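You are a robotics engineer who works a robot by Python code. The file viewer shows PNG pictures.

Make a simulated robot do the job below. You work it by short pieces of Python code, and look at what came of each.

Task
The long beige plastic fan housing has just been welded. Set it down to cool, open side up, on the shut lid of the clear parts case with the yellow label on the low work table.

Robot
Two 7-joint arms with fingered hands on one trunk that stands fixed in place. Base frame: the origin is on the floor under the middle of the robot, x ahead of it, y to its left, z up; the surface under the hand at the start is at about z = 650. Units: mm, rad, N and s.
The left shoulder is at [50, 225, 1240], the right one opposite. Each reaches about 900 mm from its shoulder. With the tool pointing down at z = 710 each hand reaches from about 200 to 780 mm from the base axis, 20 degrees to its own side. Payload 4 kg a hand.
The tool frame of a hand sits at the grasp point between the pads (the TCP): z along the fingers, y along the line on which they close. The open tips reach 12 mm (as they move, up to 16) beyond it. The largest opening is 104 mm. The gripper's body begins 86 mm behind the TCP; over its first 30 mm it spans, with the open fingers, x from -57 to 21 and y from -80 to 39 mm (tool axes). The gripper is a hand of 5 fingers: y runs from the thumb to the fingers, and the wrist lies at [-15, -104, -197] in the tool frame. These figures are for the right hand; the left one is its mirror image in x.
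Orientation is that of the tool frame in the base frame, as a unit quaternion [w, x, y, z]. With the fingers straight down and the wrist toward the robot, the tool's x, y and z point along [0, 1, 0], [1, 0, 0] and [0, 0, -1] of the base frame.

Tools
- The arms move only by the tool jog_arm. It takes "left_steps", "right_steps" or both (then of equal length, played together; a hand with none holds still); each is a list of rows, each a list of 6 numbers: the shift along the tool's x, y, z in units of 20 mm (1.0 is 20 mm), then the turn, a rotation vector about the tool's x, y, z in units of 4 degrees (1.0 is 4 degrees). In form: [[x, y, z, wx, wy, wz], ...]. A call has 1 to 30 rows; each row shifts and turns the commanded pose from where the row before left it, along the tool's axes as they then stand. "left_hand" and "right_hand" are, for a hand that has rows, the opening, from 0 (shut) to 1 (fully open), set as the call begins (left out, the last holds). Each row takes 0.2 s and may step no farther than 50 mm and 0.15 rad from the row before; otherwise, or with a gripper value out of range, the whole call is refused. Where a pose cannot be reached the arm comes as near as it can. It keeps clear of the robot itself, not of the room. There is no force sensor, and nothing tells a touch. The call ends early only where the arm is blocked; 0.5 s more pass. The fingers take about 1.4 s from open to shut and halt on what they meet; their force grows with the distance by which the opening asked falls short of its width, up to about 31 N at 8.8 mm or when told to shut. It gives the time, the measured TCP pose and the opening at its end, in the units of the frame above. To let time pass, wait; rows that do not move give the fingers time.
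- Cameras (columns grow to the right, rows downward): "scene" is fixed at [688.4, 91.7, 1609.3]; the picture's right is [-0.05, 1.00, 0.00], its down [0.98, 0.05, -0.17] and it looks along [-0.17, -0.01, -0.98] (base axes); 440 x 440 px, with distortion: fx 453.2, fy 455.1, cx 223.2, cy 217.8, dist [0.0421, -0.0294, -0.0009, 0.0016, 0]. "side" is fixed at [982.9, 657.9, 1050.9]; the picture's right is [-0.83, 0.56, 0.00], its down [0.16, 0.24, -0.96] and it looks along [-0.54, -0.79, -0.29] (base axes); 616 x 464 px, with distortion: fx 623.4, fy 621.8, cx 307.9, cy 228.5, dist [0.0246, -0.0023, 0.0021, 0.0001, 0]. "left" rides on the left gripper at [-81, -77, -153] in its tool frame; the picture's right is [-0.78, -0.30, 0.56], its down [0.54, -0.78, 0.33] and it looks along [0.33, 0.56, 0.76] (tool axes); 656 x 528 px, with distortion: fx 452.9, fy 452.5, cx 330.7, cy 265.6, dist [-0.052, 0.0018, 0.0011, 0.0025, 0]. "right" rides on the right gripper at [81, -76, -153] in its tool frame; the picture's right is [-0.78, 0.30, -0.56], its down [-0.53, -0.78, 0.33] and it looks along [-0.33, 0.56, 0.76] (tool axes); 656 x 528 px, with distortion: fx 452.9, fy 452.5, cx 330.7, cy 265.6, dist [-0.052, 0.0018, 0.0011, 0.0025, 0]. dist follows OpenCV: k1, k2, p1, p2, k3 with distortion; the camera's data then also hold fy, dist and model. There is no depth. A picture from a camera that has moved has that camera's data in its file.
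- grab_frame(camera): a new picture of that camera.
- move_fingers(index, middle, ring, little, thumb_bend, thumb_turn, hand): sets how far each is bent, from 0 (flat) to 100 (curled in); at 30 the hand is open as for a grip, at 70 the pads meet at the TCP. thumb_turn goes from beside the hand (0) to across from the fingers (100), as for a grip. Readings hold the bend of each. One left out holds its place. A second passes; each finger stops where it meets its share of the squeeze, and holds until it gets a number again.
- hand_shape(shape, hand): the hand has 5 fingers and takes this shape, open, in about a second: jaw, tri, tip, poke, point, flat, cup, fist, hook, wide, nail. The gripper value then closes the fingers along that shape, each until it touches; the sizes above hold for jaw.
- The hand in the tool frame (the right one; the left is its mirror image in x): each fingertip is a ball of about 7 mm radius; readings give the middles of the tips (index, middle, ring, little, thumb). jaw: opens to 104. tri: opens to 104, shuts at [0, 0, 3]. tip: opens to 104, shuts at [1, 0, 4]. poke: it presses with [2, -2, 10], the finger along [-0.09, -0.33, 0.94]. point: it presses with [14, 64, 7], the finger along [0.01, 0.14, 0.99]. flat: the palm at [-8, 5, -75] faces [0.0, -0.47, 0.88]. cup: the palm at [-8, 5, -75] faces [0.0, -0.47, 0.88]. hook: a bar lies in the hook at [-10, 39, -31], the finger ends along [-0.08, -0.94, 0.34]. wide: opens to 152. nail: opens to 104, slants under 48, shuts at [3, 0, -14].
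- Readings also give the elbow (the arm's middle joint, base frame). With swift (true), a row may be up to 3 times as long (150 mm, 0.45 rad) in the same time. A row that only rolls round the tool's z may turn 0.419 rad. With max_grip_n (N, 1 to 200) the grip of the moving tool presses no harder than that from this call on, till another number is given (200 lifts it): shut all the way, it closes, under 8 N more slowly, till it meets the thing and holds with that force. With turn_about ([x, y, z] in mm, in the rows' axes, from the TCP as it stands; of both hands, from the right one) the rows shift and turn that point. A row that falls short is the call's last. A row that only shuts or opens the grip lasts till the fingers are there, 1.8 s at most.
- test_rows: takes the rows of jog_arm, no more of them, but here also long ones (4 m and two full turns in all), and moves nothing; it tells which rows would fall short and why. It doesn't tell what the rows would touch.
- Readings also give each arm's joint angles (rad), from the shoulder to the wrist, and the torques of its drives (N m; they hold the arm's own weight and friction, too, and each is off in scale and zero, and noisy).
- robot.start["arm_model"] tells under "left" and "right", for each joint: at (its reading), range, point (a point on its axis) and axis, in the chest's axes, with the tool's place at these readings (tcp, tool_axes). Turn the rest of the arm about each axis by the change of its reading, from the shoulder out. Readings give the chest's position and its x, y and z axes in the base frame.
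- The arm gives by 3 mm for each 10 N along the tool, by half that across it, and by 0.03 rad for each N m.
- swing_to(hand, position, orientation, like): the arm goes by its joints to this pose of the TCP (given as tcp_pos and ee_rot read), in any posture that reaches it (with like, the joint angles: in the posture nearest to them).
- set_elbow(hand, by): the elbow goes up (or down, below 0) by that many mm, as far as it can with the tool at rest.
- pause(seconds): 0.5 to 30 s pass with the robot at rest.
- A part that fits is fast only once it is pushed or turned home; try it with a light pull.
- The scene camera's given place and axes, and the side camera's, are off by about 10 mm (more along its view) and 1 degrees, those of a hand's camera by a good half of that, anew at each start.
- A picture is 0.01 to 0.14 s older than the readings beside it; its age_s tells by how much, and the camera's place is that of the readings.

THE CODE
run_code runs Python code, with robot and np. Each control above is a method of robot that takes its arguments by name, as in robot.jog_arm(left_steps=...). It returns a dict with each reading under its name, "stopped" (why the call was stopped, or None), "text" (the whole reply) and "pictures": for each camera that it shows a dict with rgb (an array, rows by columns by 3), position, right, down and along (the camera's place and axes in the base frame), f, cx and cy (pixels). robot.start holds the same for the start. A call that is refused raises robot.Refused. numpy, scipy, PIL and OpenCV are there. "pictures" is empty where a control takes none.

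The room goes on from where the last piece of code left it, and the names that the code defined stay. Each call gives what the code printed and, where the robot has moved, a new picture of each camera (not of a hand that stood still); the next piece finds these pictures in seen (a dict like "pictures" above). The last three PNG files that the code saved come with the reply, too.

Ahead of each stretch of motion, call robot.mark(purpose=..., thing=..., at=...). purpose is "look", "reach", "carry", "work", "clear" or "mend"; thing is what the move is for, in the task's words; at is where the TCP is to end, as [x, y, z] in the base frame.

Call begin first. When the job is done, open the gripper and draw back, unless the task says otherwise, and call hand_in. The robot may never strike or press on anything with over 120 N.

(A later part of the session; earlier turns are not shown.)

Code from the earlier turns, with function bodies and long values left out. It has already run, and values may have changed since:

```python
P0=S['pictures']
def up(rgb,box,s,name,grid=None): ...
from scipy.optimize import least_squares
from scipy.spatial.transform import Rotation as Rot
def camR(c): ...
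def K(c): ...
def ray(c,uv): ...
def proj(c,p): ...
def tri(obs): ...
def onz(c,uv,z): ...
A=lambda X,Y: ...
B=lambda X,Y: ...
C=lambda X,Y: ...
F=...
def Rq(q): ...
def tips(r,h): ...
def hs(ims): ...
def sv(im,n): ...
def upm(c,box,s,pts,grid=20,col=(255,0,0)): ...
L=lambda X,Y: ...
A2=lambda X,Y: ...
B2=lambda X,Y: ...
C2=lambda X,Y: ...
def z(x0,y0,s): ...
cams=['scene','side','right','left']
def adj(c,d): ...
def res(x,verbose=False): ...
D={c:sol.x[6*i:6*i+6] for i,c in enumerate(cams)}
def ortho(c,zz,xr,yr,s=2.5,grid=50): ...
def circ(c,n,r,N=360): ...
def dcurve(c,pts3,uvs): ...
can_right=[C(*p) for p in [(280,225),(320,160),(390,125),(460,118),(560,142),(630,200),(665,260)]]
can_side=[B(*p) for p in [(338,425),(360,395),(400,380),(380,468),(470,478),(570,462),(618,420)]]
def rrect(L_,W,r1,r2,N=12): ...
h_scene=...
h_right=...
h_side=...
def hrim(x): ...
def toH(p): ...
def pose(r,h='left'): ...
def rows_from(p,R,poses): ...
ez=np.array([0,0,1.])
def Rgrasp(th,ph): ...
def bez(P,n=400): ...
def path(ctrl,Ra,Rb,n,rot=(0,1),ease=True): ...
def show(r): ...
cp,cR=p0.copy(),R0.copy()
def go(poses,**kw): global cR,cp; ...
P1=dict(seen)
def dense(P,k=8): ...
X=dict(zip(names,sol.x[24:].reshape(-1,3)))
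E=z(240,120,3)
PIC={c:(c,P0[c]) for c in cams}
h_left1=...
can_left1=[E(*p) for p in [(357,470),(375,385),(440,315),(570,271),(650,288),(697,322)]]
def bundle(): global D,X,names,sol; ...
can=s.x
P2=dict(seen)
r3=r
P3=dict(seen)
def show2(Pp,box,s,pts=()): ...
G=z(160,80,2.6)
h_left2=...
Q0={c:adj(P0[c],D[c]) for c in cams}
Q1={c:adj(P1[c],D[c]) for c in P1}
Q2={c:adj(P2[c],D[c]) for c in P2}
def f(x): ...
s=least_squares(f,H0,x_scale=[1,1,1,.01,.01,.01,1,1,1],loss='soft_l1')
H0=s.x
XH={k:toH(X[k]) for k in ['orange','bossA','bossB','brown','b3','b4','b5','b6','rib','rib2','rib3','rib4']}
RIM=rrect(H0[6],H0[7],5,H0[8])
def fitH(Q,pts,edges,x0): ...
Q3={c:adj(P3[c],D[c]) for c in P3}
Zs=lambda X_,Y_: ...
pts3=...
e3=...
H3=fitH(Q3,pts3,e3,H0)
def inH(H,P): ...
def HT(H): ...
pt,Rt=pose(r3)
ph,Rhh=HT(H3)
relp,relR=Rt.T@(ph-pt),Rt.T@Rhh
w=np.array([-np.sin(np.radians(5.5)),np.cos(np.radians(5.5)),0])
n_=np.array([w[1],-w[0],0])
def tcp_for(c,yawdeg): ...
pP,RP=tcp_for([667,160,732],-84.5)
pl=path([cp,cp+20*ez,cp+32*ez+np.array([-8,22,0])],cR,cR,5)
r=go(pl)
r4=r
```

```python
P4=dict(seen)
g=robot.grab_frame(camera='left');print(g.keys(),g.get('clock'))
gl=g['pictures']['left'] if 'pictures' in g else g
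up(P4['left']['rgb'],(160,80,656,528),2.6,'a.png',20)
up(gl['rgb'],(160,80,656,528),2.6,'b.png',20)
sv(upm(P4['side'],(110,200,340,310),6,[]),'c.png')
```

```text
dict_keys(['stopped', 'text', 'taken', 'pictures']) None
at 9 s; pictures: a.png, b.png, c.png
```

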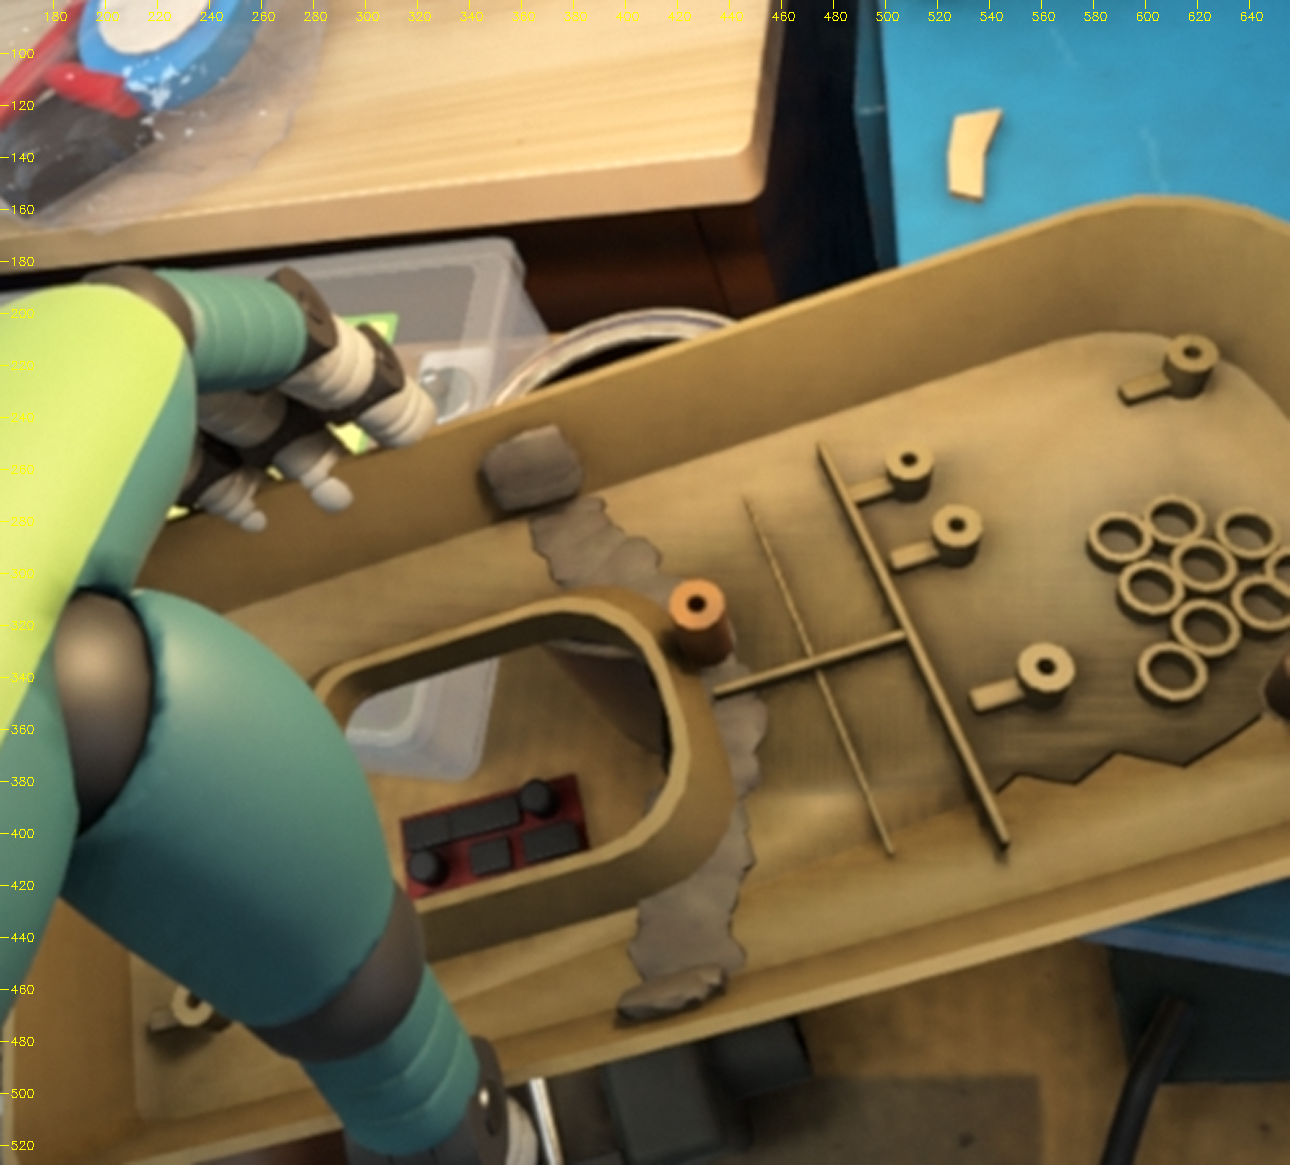

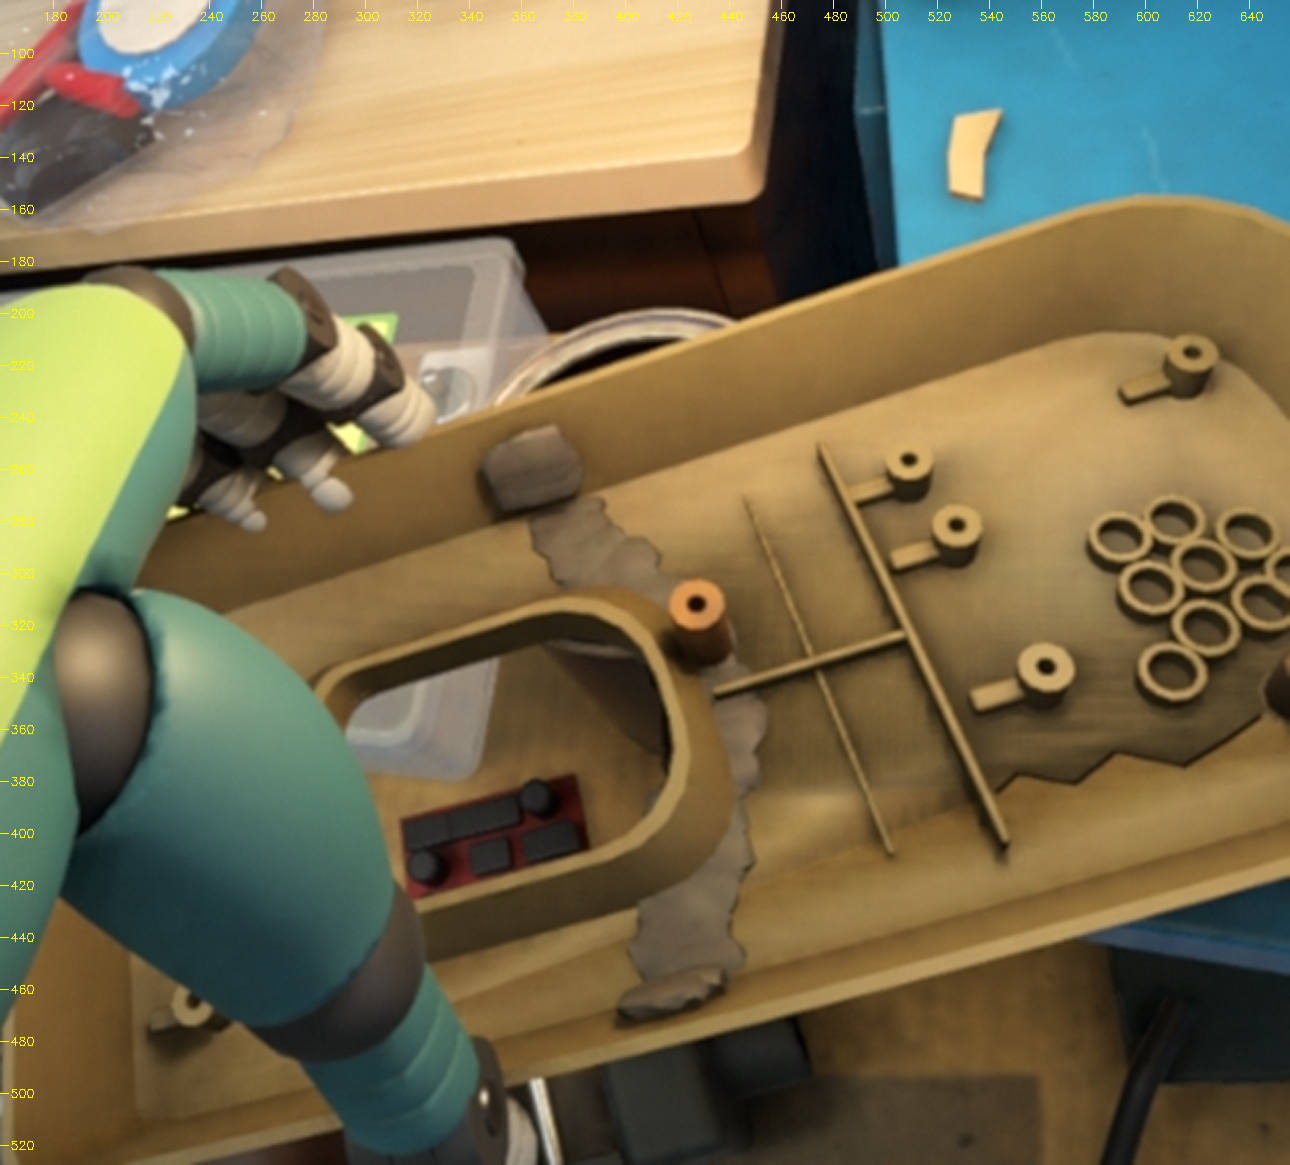

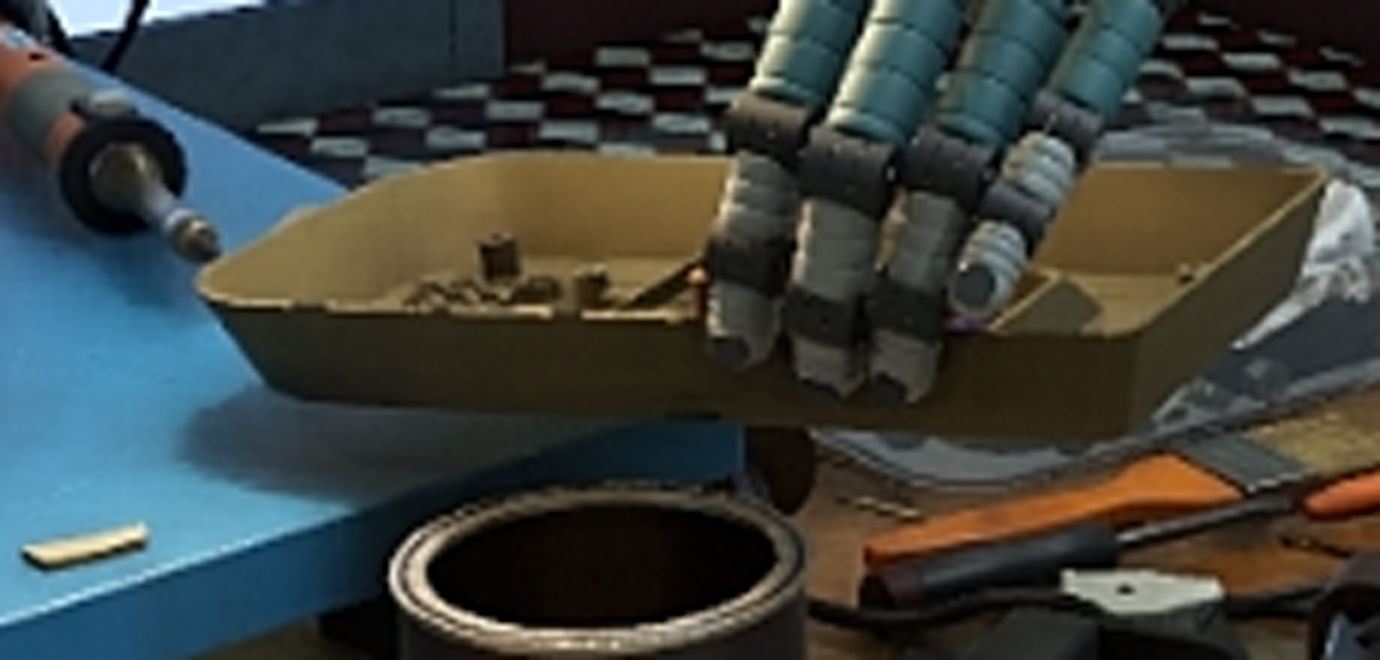

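```python
Q4={c:adj(P4[c],D[c]) for c in P4}
Zs=z(110,200,6)
pts4=[('left',k,G(*uv)) for k,uv in dict(orange=(697,603),b3=(909,460),b4=(957,525),b5=(1046,667),b6=(1193,352),rib=(903,635),rib2=(716,691),rib3=(1004,842),rib4=(821,446),bossA=(194,1001)).items()]+[('side','brown',Zs(497,239))]
e4={'left':[G(*p) for p in [(500,404),(800,298),(1060,209),(1170,195),(1280,878),(900,984),(600,1060),(2,1060)]],'side':[Zs(*p) for p in [(194,285),(400,176),(520,152),(700,155),(1150,165),(1330,173),(1130,333),(1000,331),(500,315),(300,309)]]}
H4=fitH(Q4,pts4,e4,H3)
print(np.round(inH(H4,tips(r4,'left')),1))
def W(H,P): p,R=HT(H);return np.atleast_2d(P)@R.T+p
BOT=rrect(223,93,3,22)+[0,0,-27]
sv(upm(Q4['side'],(110,200,340,310),6,np.vstack([dense(W(H4,RIM)),dense(W(H4,BOT))])),'a.png')
sv(upm(Q0['side'],(110,200,340,310),6,np.vstack([dense(W(H0,RIM)),dense(W(H0,BOT))])),'b.png')
print('lowest',W(H4,BOT)[:,2].min())
```

```text
pose [618.9 -48.7 798.1] [-57.91   6.03  -1.13] res [-0.1  0.6  0.  -0.1 -0.2 -0.  -0.1  0.  -0.6  0.1  0.4  0.6 -0.1  0.8
  0.8 -0.3 -0.5 -0.1 -0.5 -0.1 -0.4  0.5  0.5  1.3  1.8  0.4  0.2  1.9
  0.7  1.7  0.7  1.   0.1  0.   0.3  0.3  0.4  0.5  1.5  2. ]
[[-36.2  62.2  -3.1]
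 [-54.3  59.6 -10.1]
 [-71.2  60.7  -9.2]
 [-95.9  69.7  10.3]
 [-49.4 -60.3 -10.4]]
lowest 758.9740493947268
at 9 s; pictures: a.png, b.png
```

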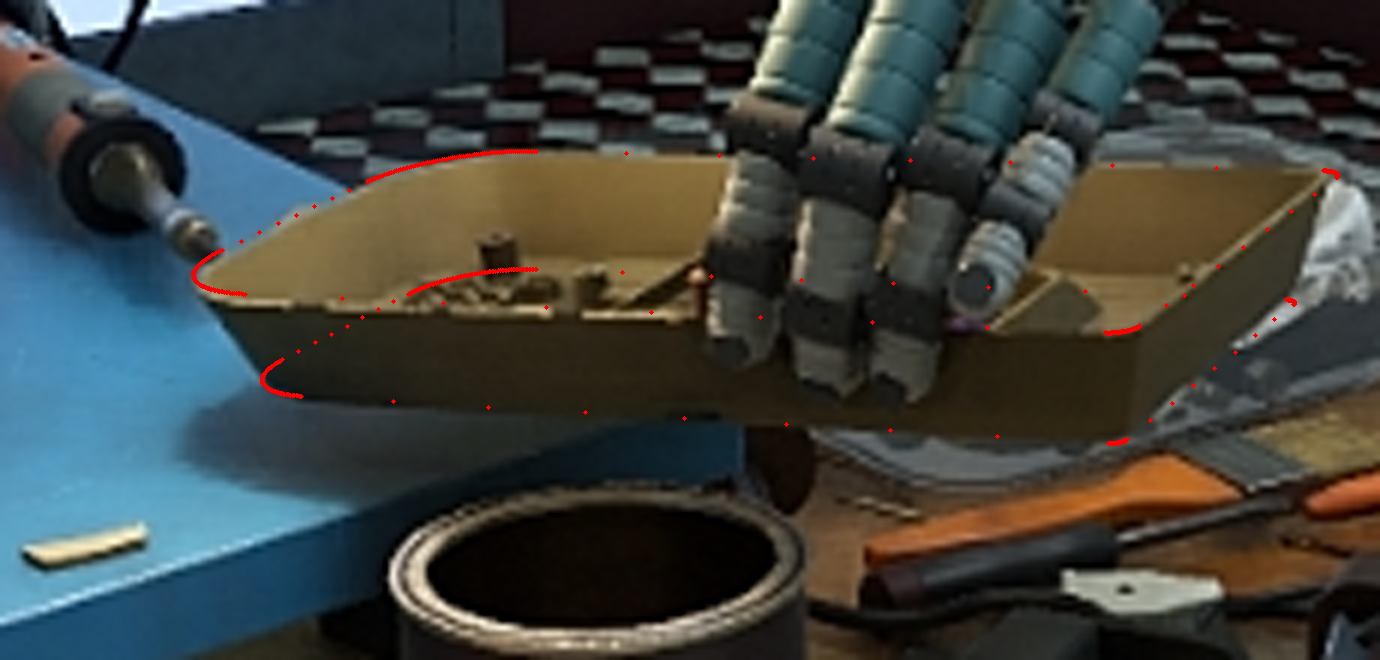

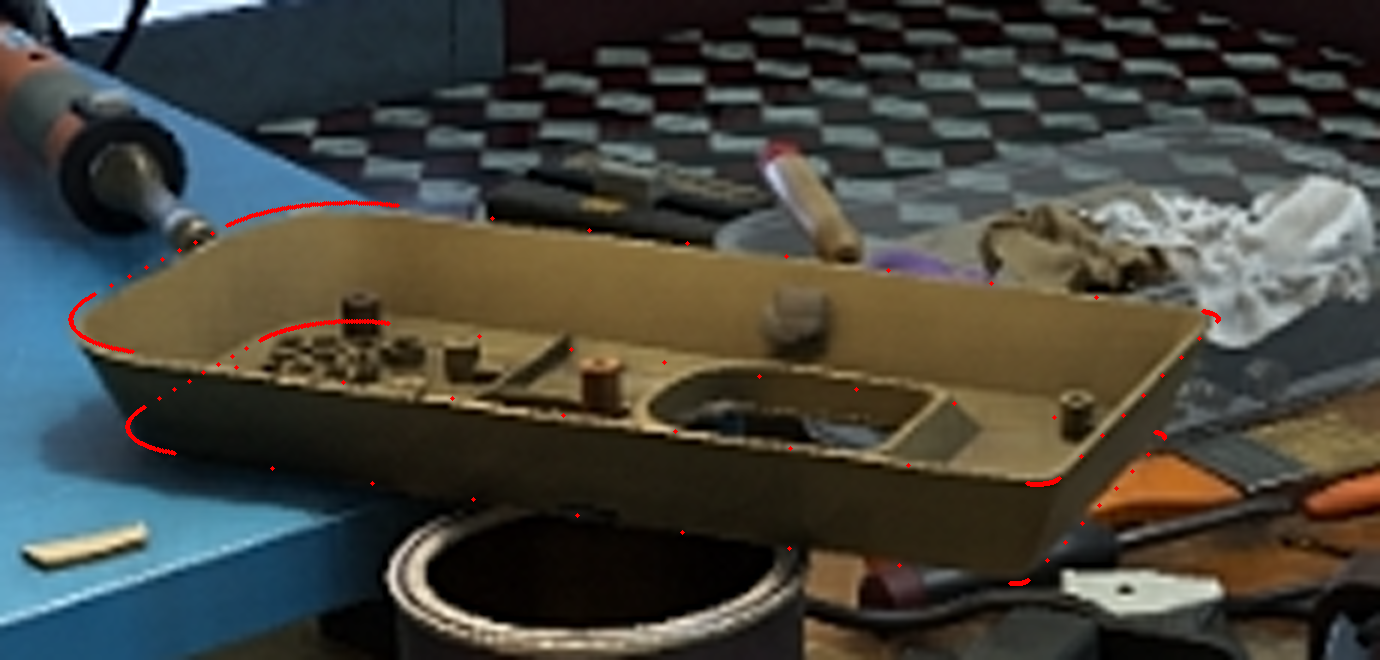

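```python
pt,Rt=pose(r4);ph,Rhh=HT(H4)
relp,relR=Rt.T@(ph-pt),Rt.T@Rhh
def tcp_for(c,yawdeg,pitch=0):
    Rw=Rot.from_euler('ZY',[yawdeg,pitch],degrees=True).as_matrix();R=Rw@relR.T;return np.array(c)-R@relp,R
pP,RP=tcp_for([666,159,731],-84.5,0.5)
pA=pP+np.array([0,-2,66])
pl=path([cp,cp+np.array([5,60,18]),pA+np.array([-10,-50,18]),pA],cR,RP,14,rot=(0,.85))
for p,R in pl:
    Bw=(BOT@relR.T+relp)@R.T+p;Rw=(RIM@relR.T+relp)@R.T+p
    hb=np.array([[58,39,-86],[57,0,-116],[52,77,-29]])@R.T+p
    print(np.round(p),'low',round(Bw[:,2].min()),'wmax',round((Rw@w).max()),'hand w',np.round(hb@w))
print('green w',np.array([660,288,0])@w,'can w',can[:3]@w+can[3])
t=robot.test_rows(left_steps=rows_from(cp,cR,pl+[(pP,RP)]))['text'];print(t)
assert 'every row is in reach' in t
robot.mark(purpose='carry',thing='long beige plastic fan housing',at=[float(a) for a in pP])
r=go(pl);show(r);r5=r;print(cp)
```

```text
[605.  -7. 797.] low 762 wmax 30 hand w [18.  2. 24.]
[606.   3. 799.] low 765 wmax 39 hand w [28. 13. 32.]
[609.  16. 802.] low 768 wmax 52 hand w [42. 28. 44.]
[613.  32. 804.] low 772 wmax 67 hand w [58. 46. 58.]
[619.  51. 806.] low 775 wmax 84 hand w [77. 67. 74.]
[626.  71. 807.] low 777 wmax 103 hand w [97. 89. 91.]
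[634.  92. 807.] low 779 wmax 121 hand w [117. 112. 109.]
[641. 113. 806.] low 780 wmax 140 hand w [137. 134. 126.]
[649. 133. 804.] low 780 wmax 157 hand w [156. 155. 142.]
[656. 151. 801.] low 779 wmax 173 hand w [173. 175. 156.]
[661. 167. 798.] low 777 wmax 186 hand w [187. 191. 169.]
[665. 180. 795.] low 774 wmax 199 hand w [200. 204. 181.]
[667. 189. 793.] low 771 wmax 208 hand w [209. 213. 191.]
[669. 195. 791.] low 769 wmax 213 hand w [214. 218. 196.]
green w 223.41590846639969 can w -30.07616366979976
every row is in reach
left fingertips at the last pose, as now bent (base frame): [[727.0, 201.0, 729.0], [722.0, 218.0, 722.0], [720.0, 235.0, 722.0], [727.0, 260.0, 742.0], [602.0, 202.0, 721.0]]
stopped None
clock 11.9
left_tcp_pos [668.5, 195.5, 790.6]
left_ee_rot [0.133, 0.627, 0.764, -0.077]
left_opening 109.3
left_bend [34.0, 34.0, 33.0, 13.0, 14.0, 100.0]
left_fingertips [[-7.1, 55.7, 1.3], [13.0, 55.9, 1.6], [28.1, 57.7, -3.7], [44.7, 70.2, -29.0], [18.6, -64.9, -5.1]]
left_joint angles [0.71, 0.576, -0.941, 1.316, 0.51, -0.785, 1.023]
left_joint torques [17.91, 3.32, 6.38, 4.69, -0.45, 0.95, 0.1]
left_elbow [255.2, 402.0, 1017.5]
[668.55508155 194.72304863 790.74408166]
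at 12 s; pictures: scene, left, side
```

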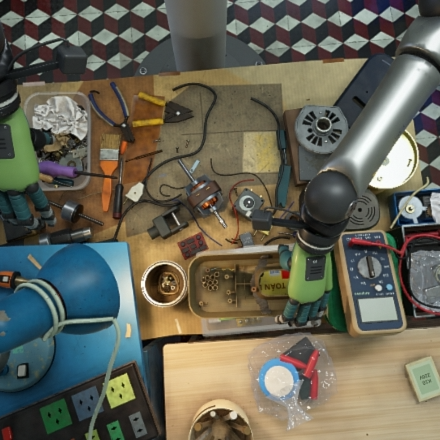

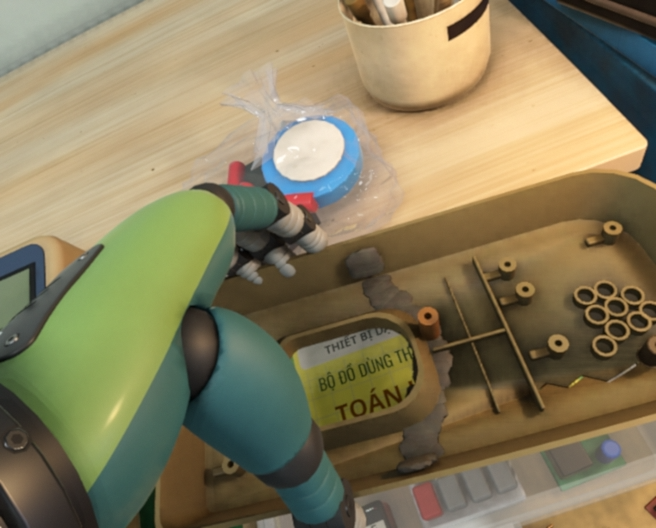

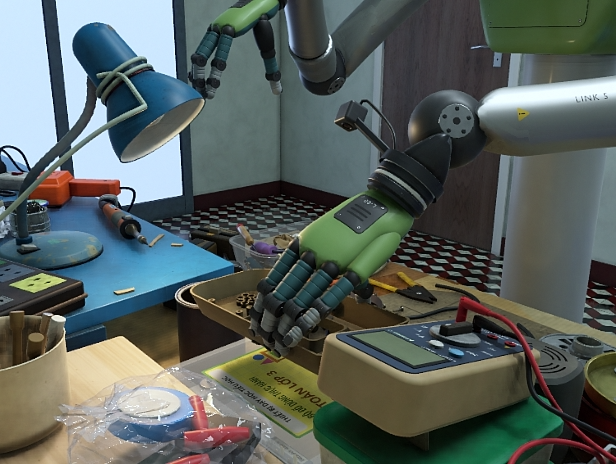

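```python
P5=dict(seen);Q5={c:adj(P5[c],D[c]) for c in P5}
up(P5['left']['rgb'],(140,80,656,528),2.6,'a.png',20)
up(P5['side']['rgb'],(160,220,420,440),5,'b.png',20)
up(P5['scene']['rgb'],(130,210,370,350),6,'c.png',20)
```

```text
at 12 s; pictures: a.png, b.png, c.png
```

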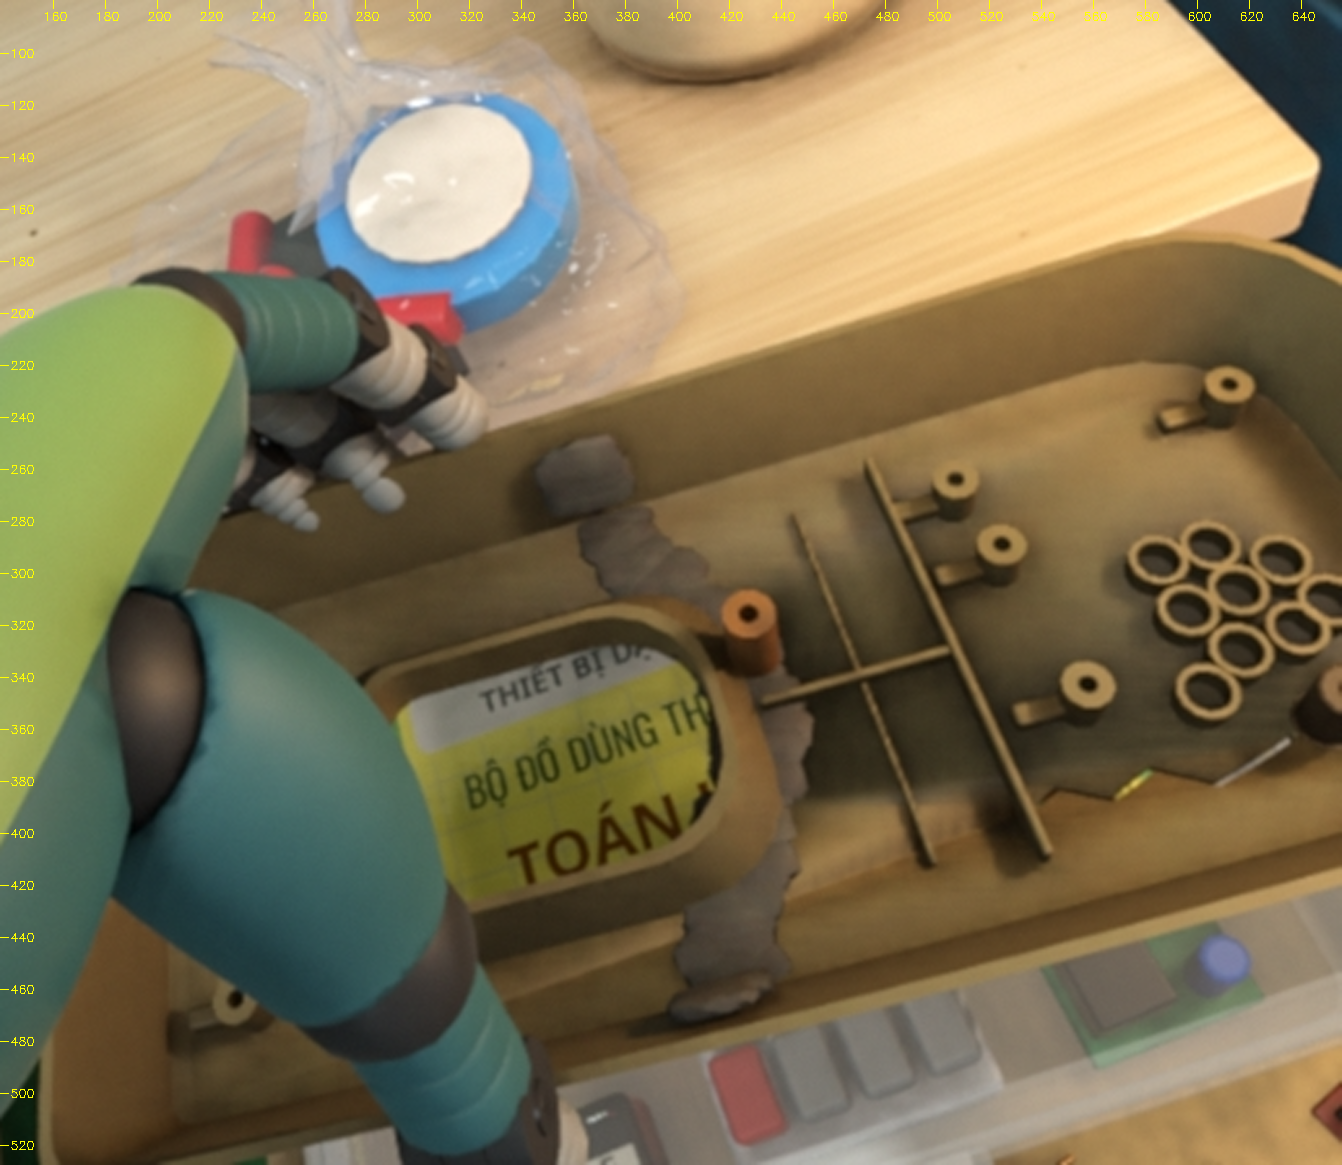

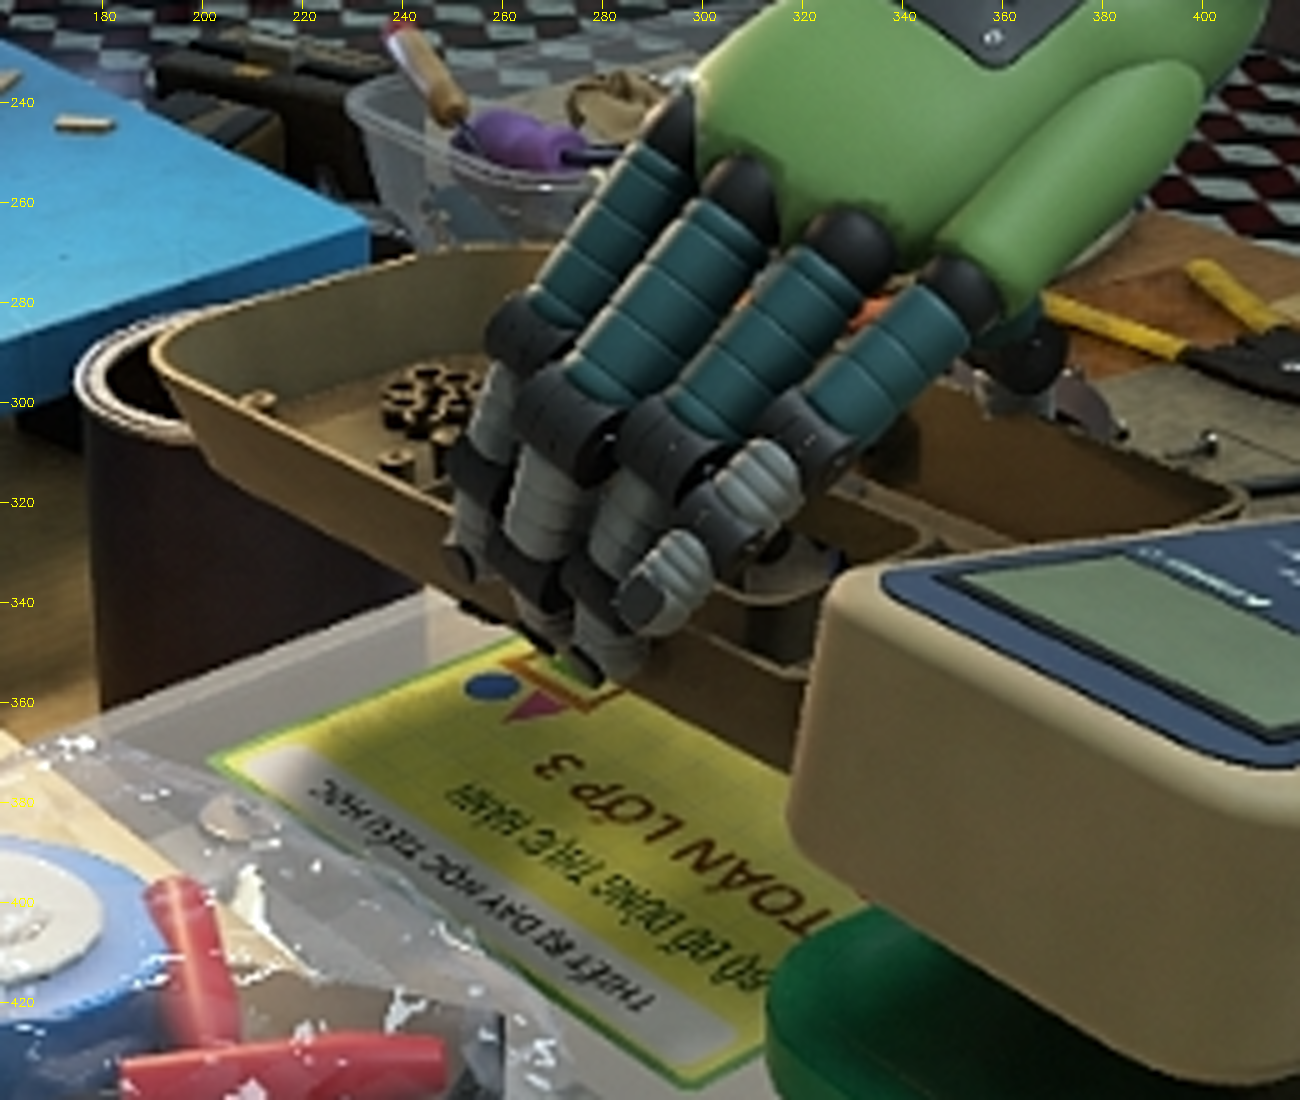

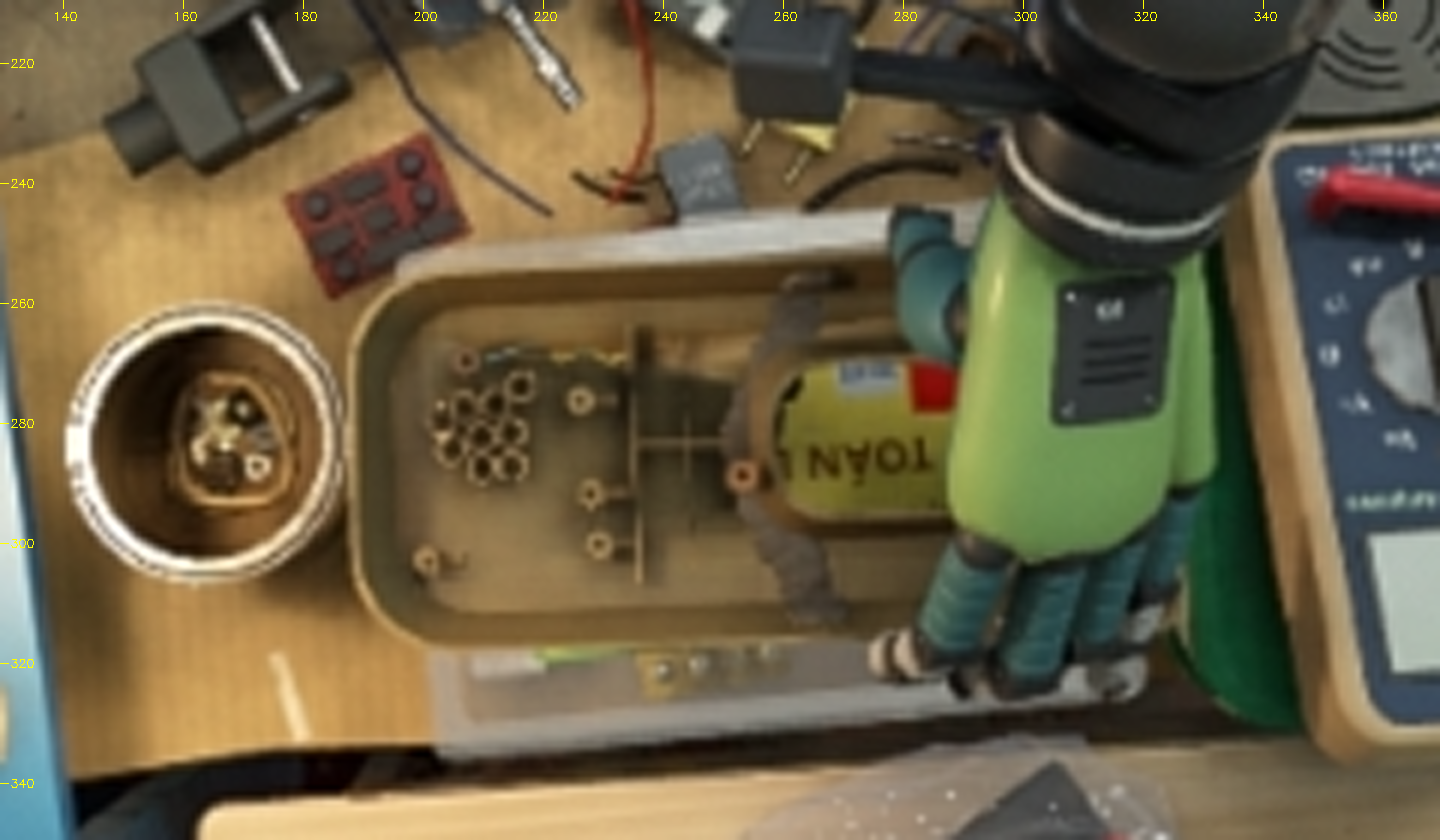

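```python
G5=z(140,80,2.6);S5=z(160,220,5);C5=z(130,210,6)
pts5=[('left',k,G5(*uv)) for k,uv in dict(orange=(749,613),b3=(956,479),b4=(1002,544),b5=(1088,684),b6=(1230,384),rib=(949,651),rib2=(764,702),rib3=(1046,852),rib4=(869,462),bossA=(235,999)).items()]
pts5+=[('scene',k,C5(*uv)) for k,uv in dict(orange=(743,475),b3=(599,545),b4=(591,493),b5=(580,400),b6=(427,560),brown=(466,358)).items()]+[('side','b6',S5(257,399))]
e5={'left':[G5(*p) for p in [(560,412),(850,321),(1100,246),(1210,233),(1330,891),(950,987),(620,1075),(38,1100)]],
'side':[S5(*p) for p in [(149,352),(200,317),(400,258),(520,243),(1100,441),(1247,498),(400,497),(250,421)]],
'scene':[C5(*p) for p in [(346,400),(348,550),(420,281),(600,266),(850,254),(450,648),(700,641),(850,635)]]}
H5=fitH(Q5,pts5,e5,np.r_[666,157,797,np.radians([-84.5,3,0])])
print(np.round(inH(H5,tips(r5,'left')),1))
can_s5=[C5(*p) for p in [(66,440),(100,350),(200,300),(300,343),(342,440),(300,540),(200,583),(100,535)]]
def f(x):
    c=circ(x[:3],[0,0,1],x[3])
    return np.r_[dcurve(Q0['side'],c,can_side[:1]+can_side[3:]),dcurve(Q0['right'],c,can_right),dcurve(Q5['scene'],c,can_s5),dcurve(Q1['left'],c,can_left1)]
s=least_squares(f,can,loss='soft_l1');print('can',np.round(s.x,2),np.round(s.fun,1));can=s.x
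Rw=W(H5,dense(RIM,20));print('gap to can',np.linalg.norm(Rw[:,:2]-can[:2],axis=1).min()-can[3],'w range',(Rw@w).min(),(Rw@w).max(),'can w',can[:3]@w+can[3])
# green lid edge
for zz in (755,765,775):
    print(zz,'left0',[np.round(onz(Q0['left'],L(*uv),zz)@w,1) for uv in [(180,735),(260,870),(350,1020),(440,1170)]],'scene',[np.round(onz(Q0['scene'],A2(*uv),zz)@w,1) for uv in [(566,500),(580,630),(596,750)]])
for zz in (695,705):
    print(zz,'scene lower lid',[np.round(onz(Q0['scene'],A2(*uv),zz)@w,1) for uv in [(548,490),(560,620),(574,735)]])
print('lid',[np.round(onz(Q0['scene'],A(*uv),703),1) for uv in [(545,335),(1003,287),(1048,625),(570,668)]],[np.round(onz(Q0['scene'],A(*uv),703)@w,1) for uv in [(545,335),(1003,287),(1048,625),(570,668)]])
ims=[hs([ortho(Q0[c],zz,(560,780),(250,370),3,grid=20) for c in ('scene','left')]+[ortho(Q4['left'],zz,(560,780),(250,370),3,grid=20)]) for zz in (758,768)]
sv(np.vstack(ims),'a.png')
```

```text
pose [664.3 157.2 793.9] [-84.8    4.14   0.1 ] res [ 0.7  0.3  0.2  0.2 -0.2  0.1 -0.4  0.4 -0.7  0.4  0.2  0.2 -0.3  0.2
  0.3  0.7 -0.6  0.4 -0.2  0.1  0.1 -0.3 -0.2  0.1 -0.7  1.1 -0.8  1.1
 -0.9  0.7  0.1  0.5 -1.5  1.8  1.7  0.4  0.9  0.7  0.4  0.5  2.4  2.3
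  1.2  1.4  0.1  0.5  2.1  0.4  4.1  3.4  0.5  0.5  2.5  1.7  1.2  0.1
  0.3  0.6]
[[-36.8  63.7  -2.5]
 [-55.4  62.  -10.1]
 [-71.5  62.  -10.7]
 [-97.4  70.8   7.2]
 [-48.9 -58.9 -10.7]]
can [673.69 -10.1  743.27  43.5 ] [0.1 0.3 0.2 0.6 0.2 0.5 0.5 0.1 0.1 0.7 0.1 0.3 0.6 1.1 0.9 0.7 1.  1.2
 0.6 0.2 2.2 0.1 0.4 1.2 0.3 1.5]
gap to can 3.4369572848413625 w range -27.864582488695675 213.61086878752812 can w -31.11992631784605
755 left0 [np.float64(224.3), np.float64(225.1), np.float64(225.6), np.float64(225.9)] scene [np.float64(220.8), np.float64(222.9), np.float64(226.1)]
765 left0 [np.float64(223.5), np.float64(224.3), np.float64(224.8), np.float64(225.1)] scene [np.float64(218.6), np.float64(220.6), np.float64(223.7)]
775 left0 [np.float64(222.8), np.float64(223.5), np.float64(224.0), np.float64(224.3)] scene [np.float64(216.3), np.float64(218.3), np.float64(221.4)]
695 scene lower lid [np.float64(225.7), np.float64(227.0), np.float64(229.7)]
705 scene lower lid [np.float64(223.5), np.float64(224.8), np.float64(227.5)]
lid [array([609.9,  42.4, 703. ]), array([572. , 269.1, 703. ]), array([734.3, 295. , 703. ]), array([768.7,  65.8, 703. ])] [np.float64(-16.2), np.float64(213.0), np.float64(223.3), np.float64(-8.2)]
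at 12 s; pictures: a.png
```

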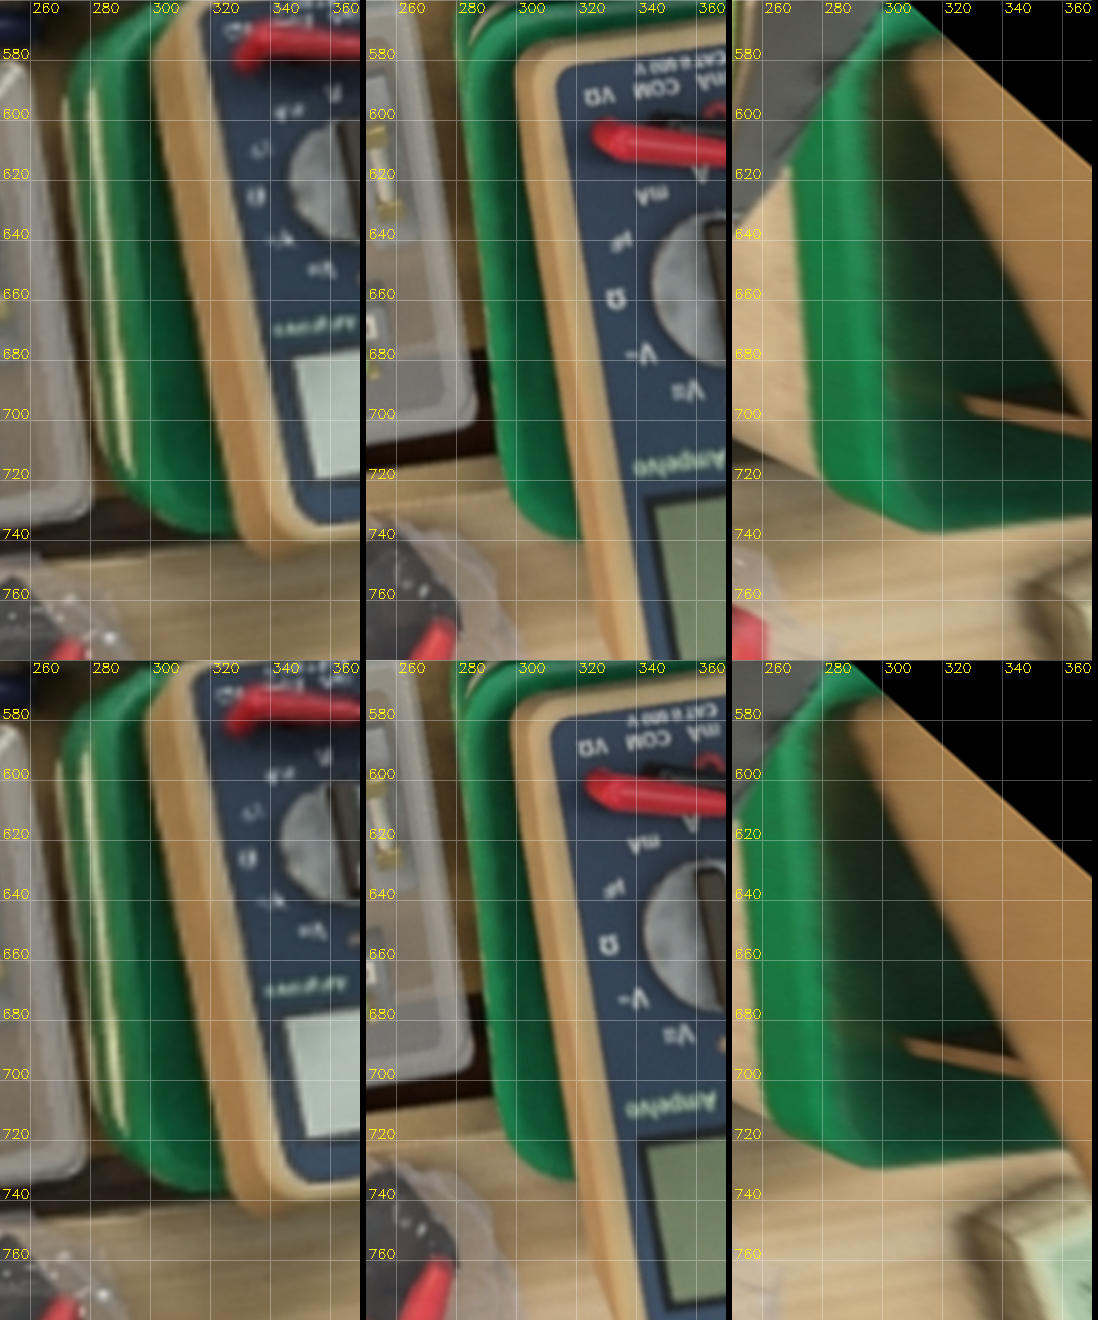

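```python
pP=cp+3.5*w+3*n_-66.5*ez
ts=[(5,.4),(15,.8),(28,1),(40,1),(49,1),(55,1),(59,1),(62,1),(64.5,1),(66.5,1)]
pl=[(cp+(3.5*w+3*n_)*k-d*ez,cR) for d,k in ts]
robot.mark(purpose='carry',thing='long beige plastic fan housing',at=[float(a) for a in pP])
r=go(pl);show(r);r6=r;print(cp)
```

```text
stopped None
clock 14.2
left_tcp_pos [673.7, 197.2, 726.7]
left_ee_rot [0.134, 0.627, 0.763, -0.077]
left_opening 109.4
left_bend [34.0, 34.0, 33.0, 13.0, 13.0, 100.0]
left_fingertips [[-7.1, 55.7, 1.3], [12.7, 55.3, 2.5], [28.1, 57.7, -3.7], [44.7, 70.2, -29.0], [18.6, -64.9, -5.1]]
left_joint angles [0.682, 0.494, -0.97, 1.107, 0.482, -0.614, 0.997]
left_joint torques [15.89, 2.87, 4.31, 3.4, -0.19, 0.51, 0.0]
left_elbow [256.2, 373.7, 1004.4]
[671.20581001 198.49447258 724.24408166]
at 14 s; pictures: scene, left, side
```

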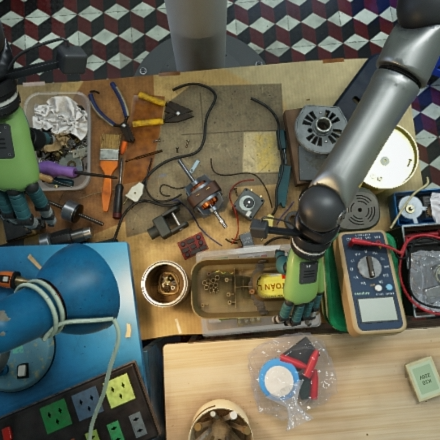

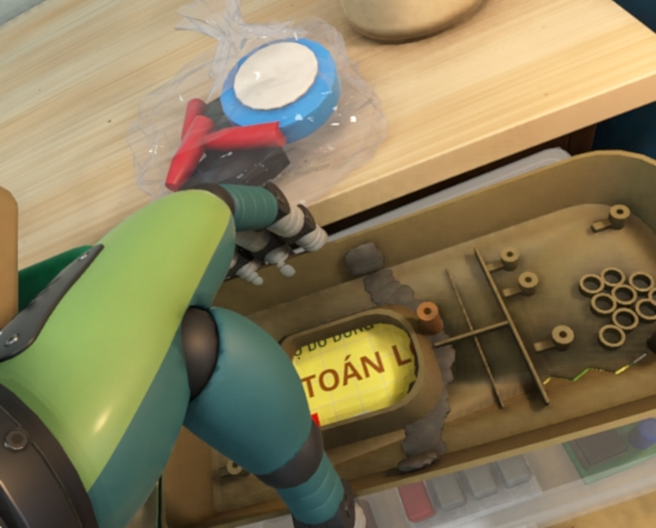

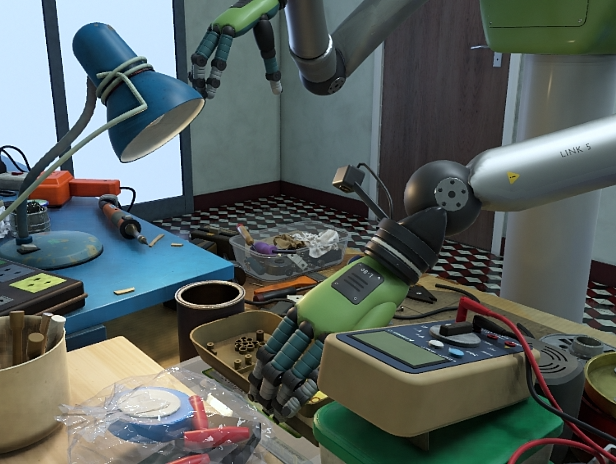

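```python
P6=dict(seen);Q6={c:adj(P6[c],D[c]) for c in P6}
up(P6['left']['rgb'],(140,80,656,528),2.6,'a.png',20)
up(P6['side']['rgb'],(160,244,420,464),5,'b.png',20)
up(P6['scene']['rgb'],(130,210,370,350),6,'c.png',20)
```

```text
at 14 s; pictures: a.png, b.png, c.png
```

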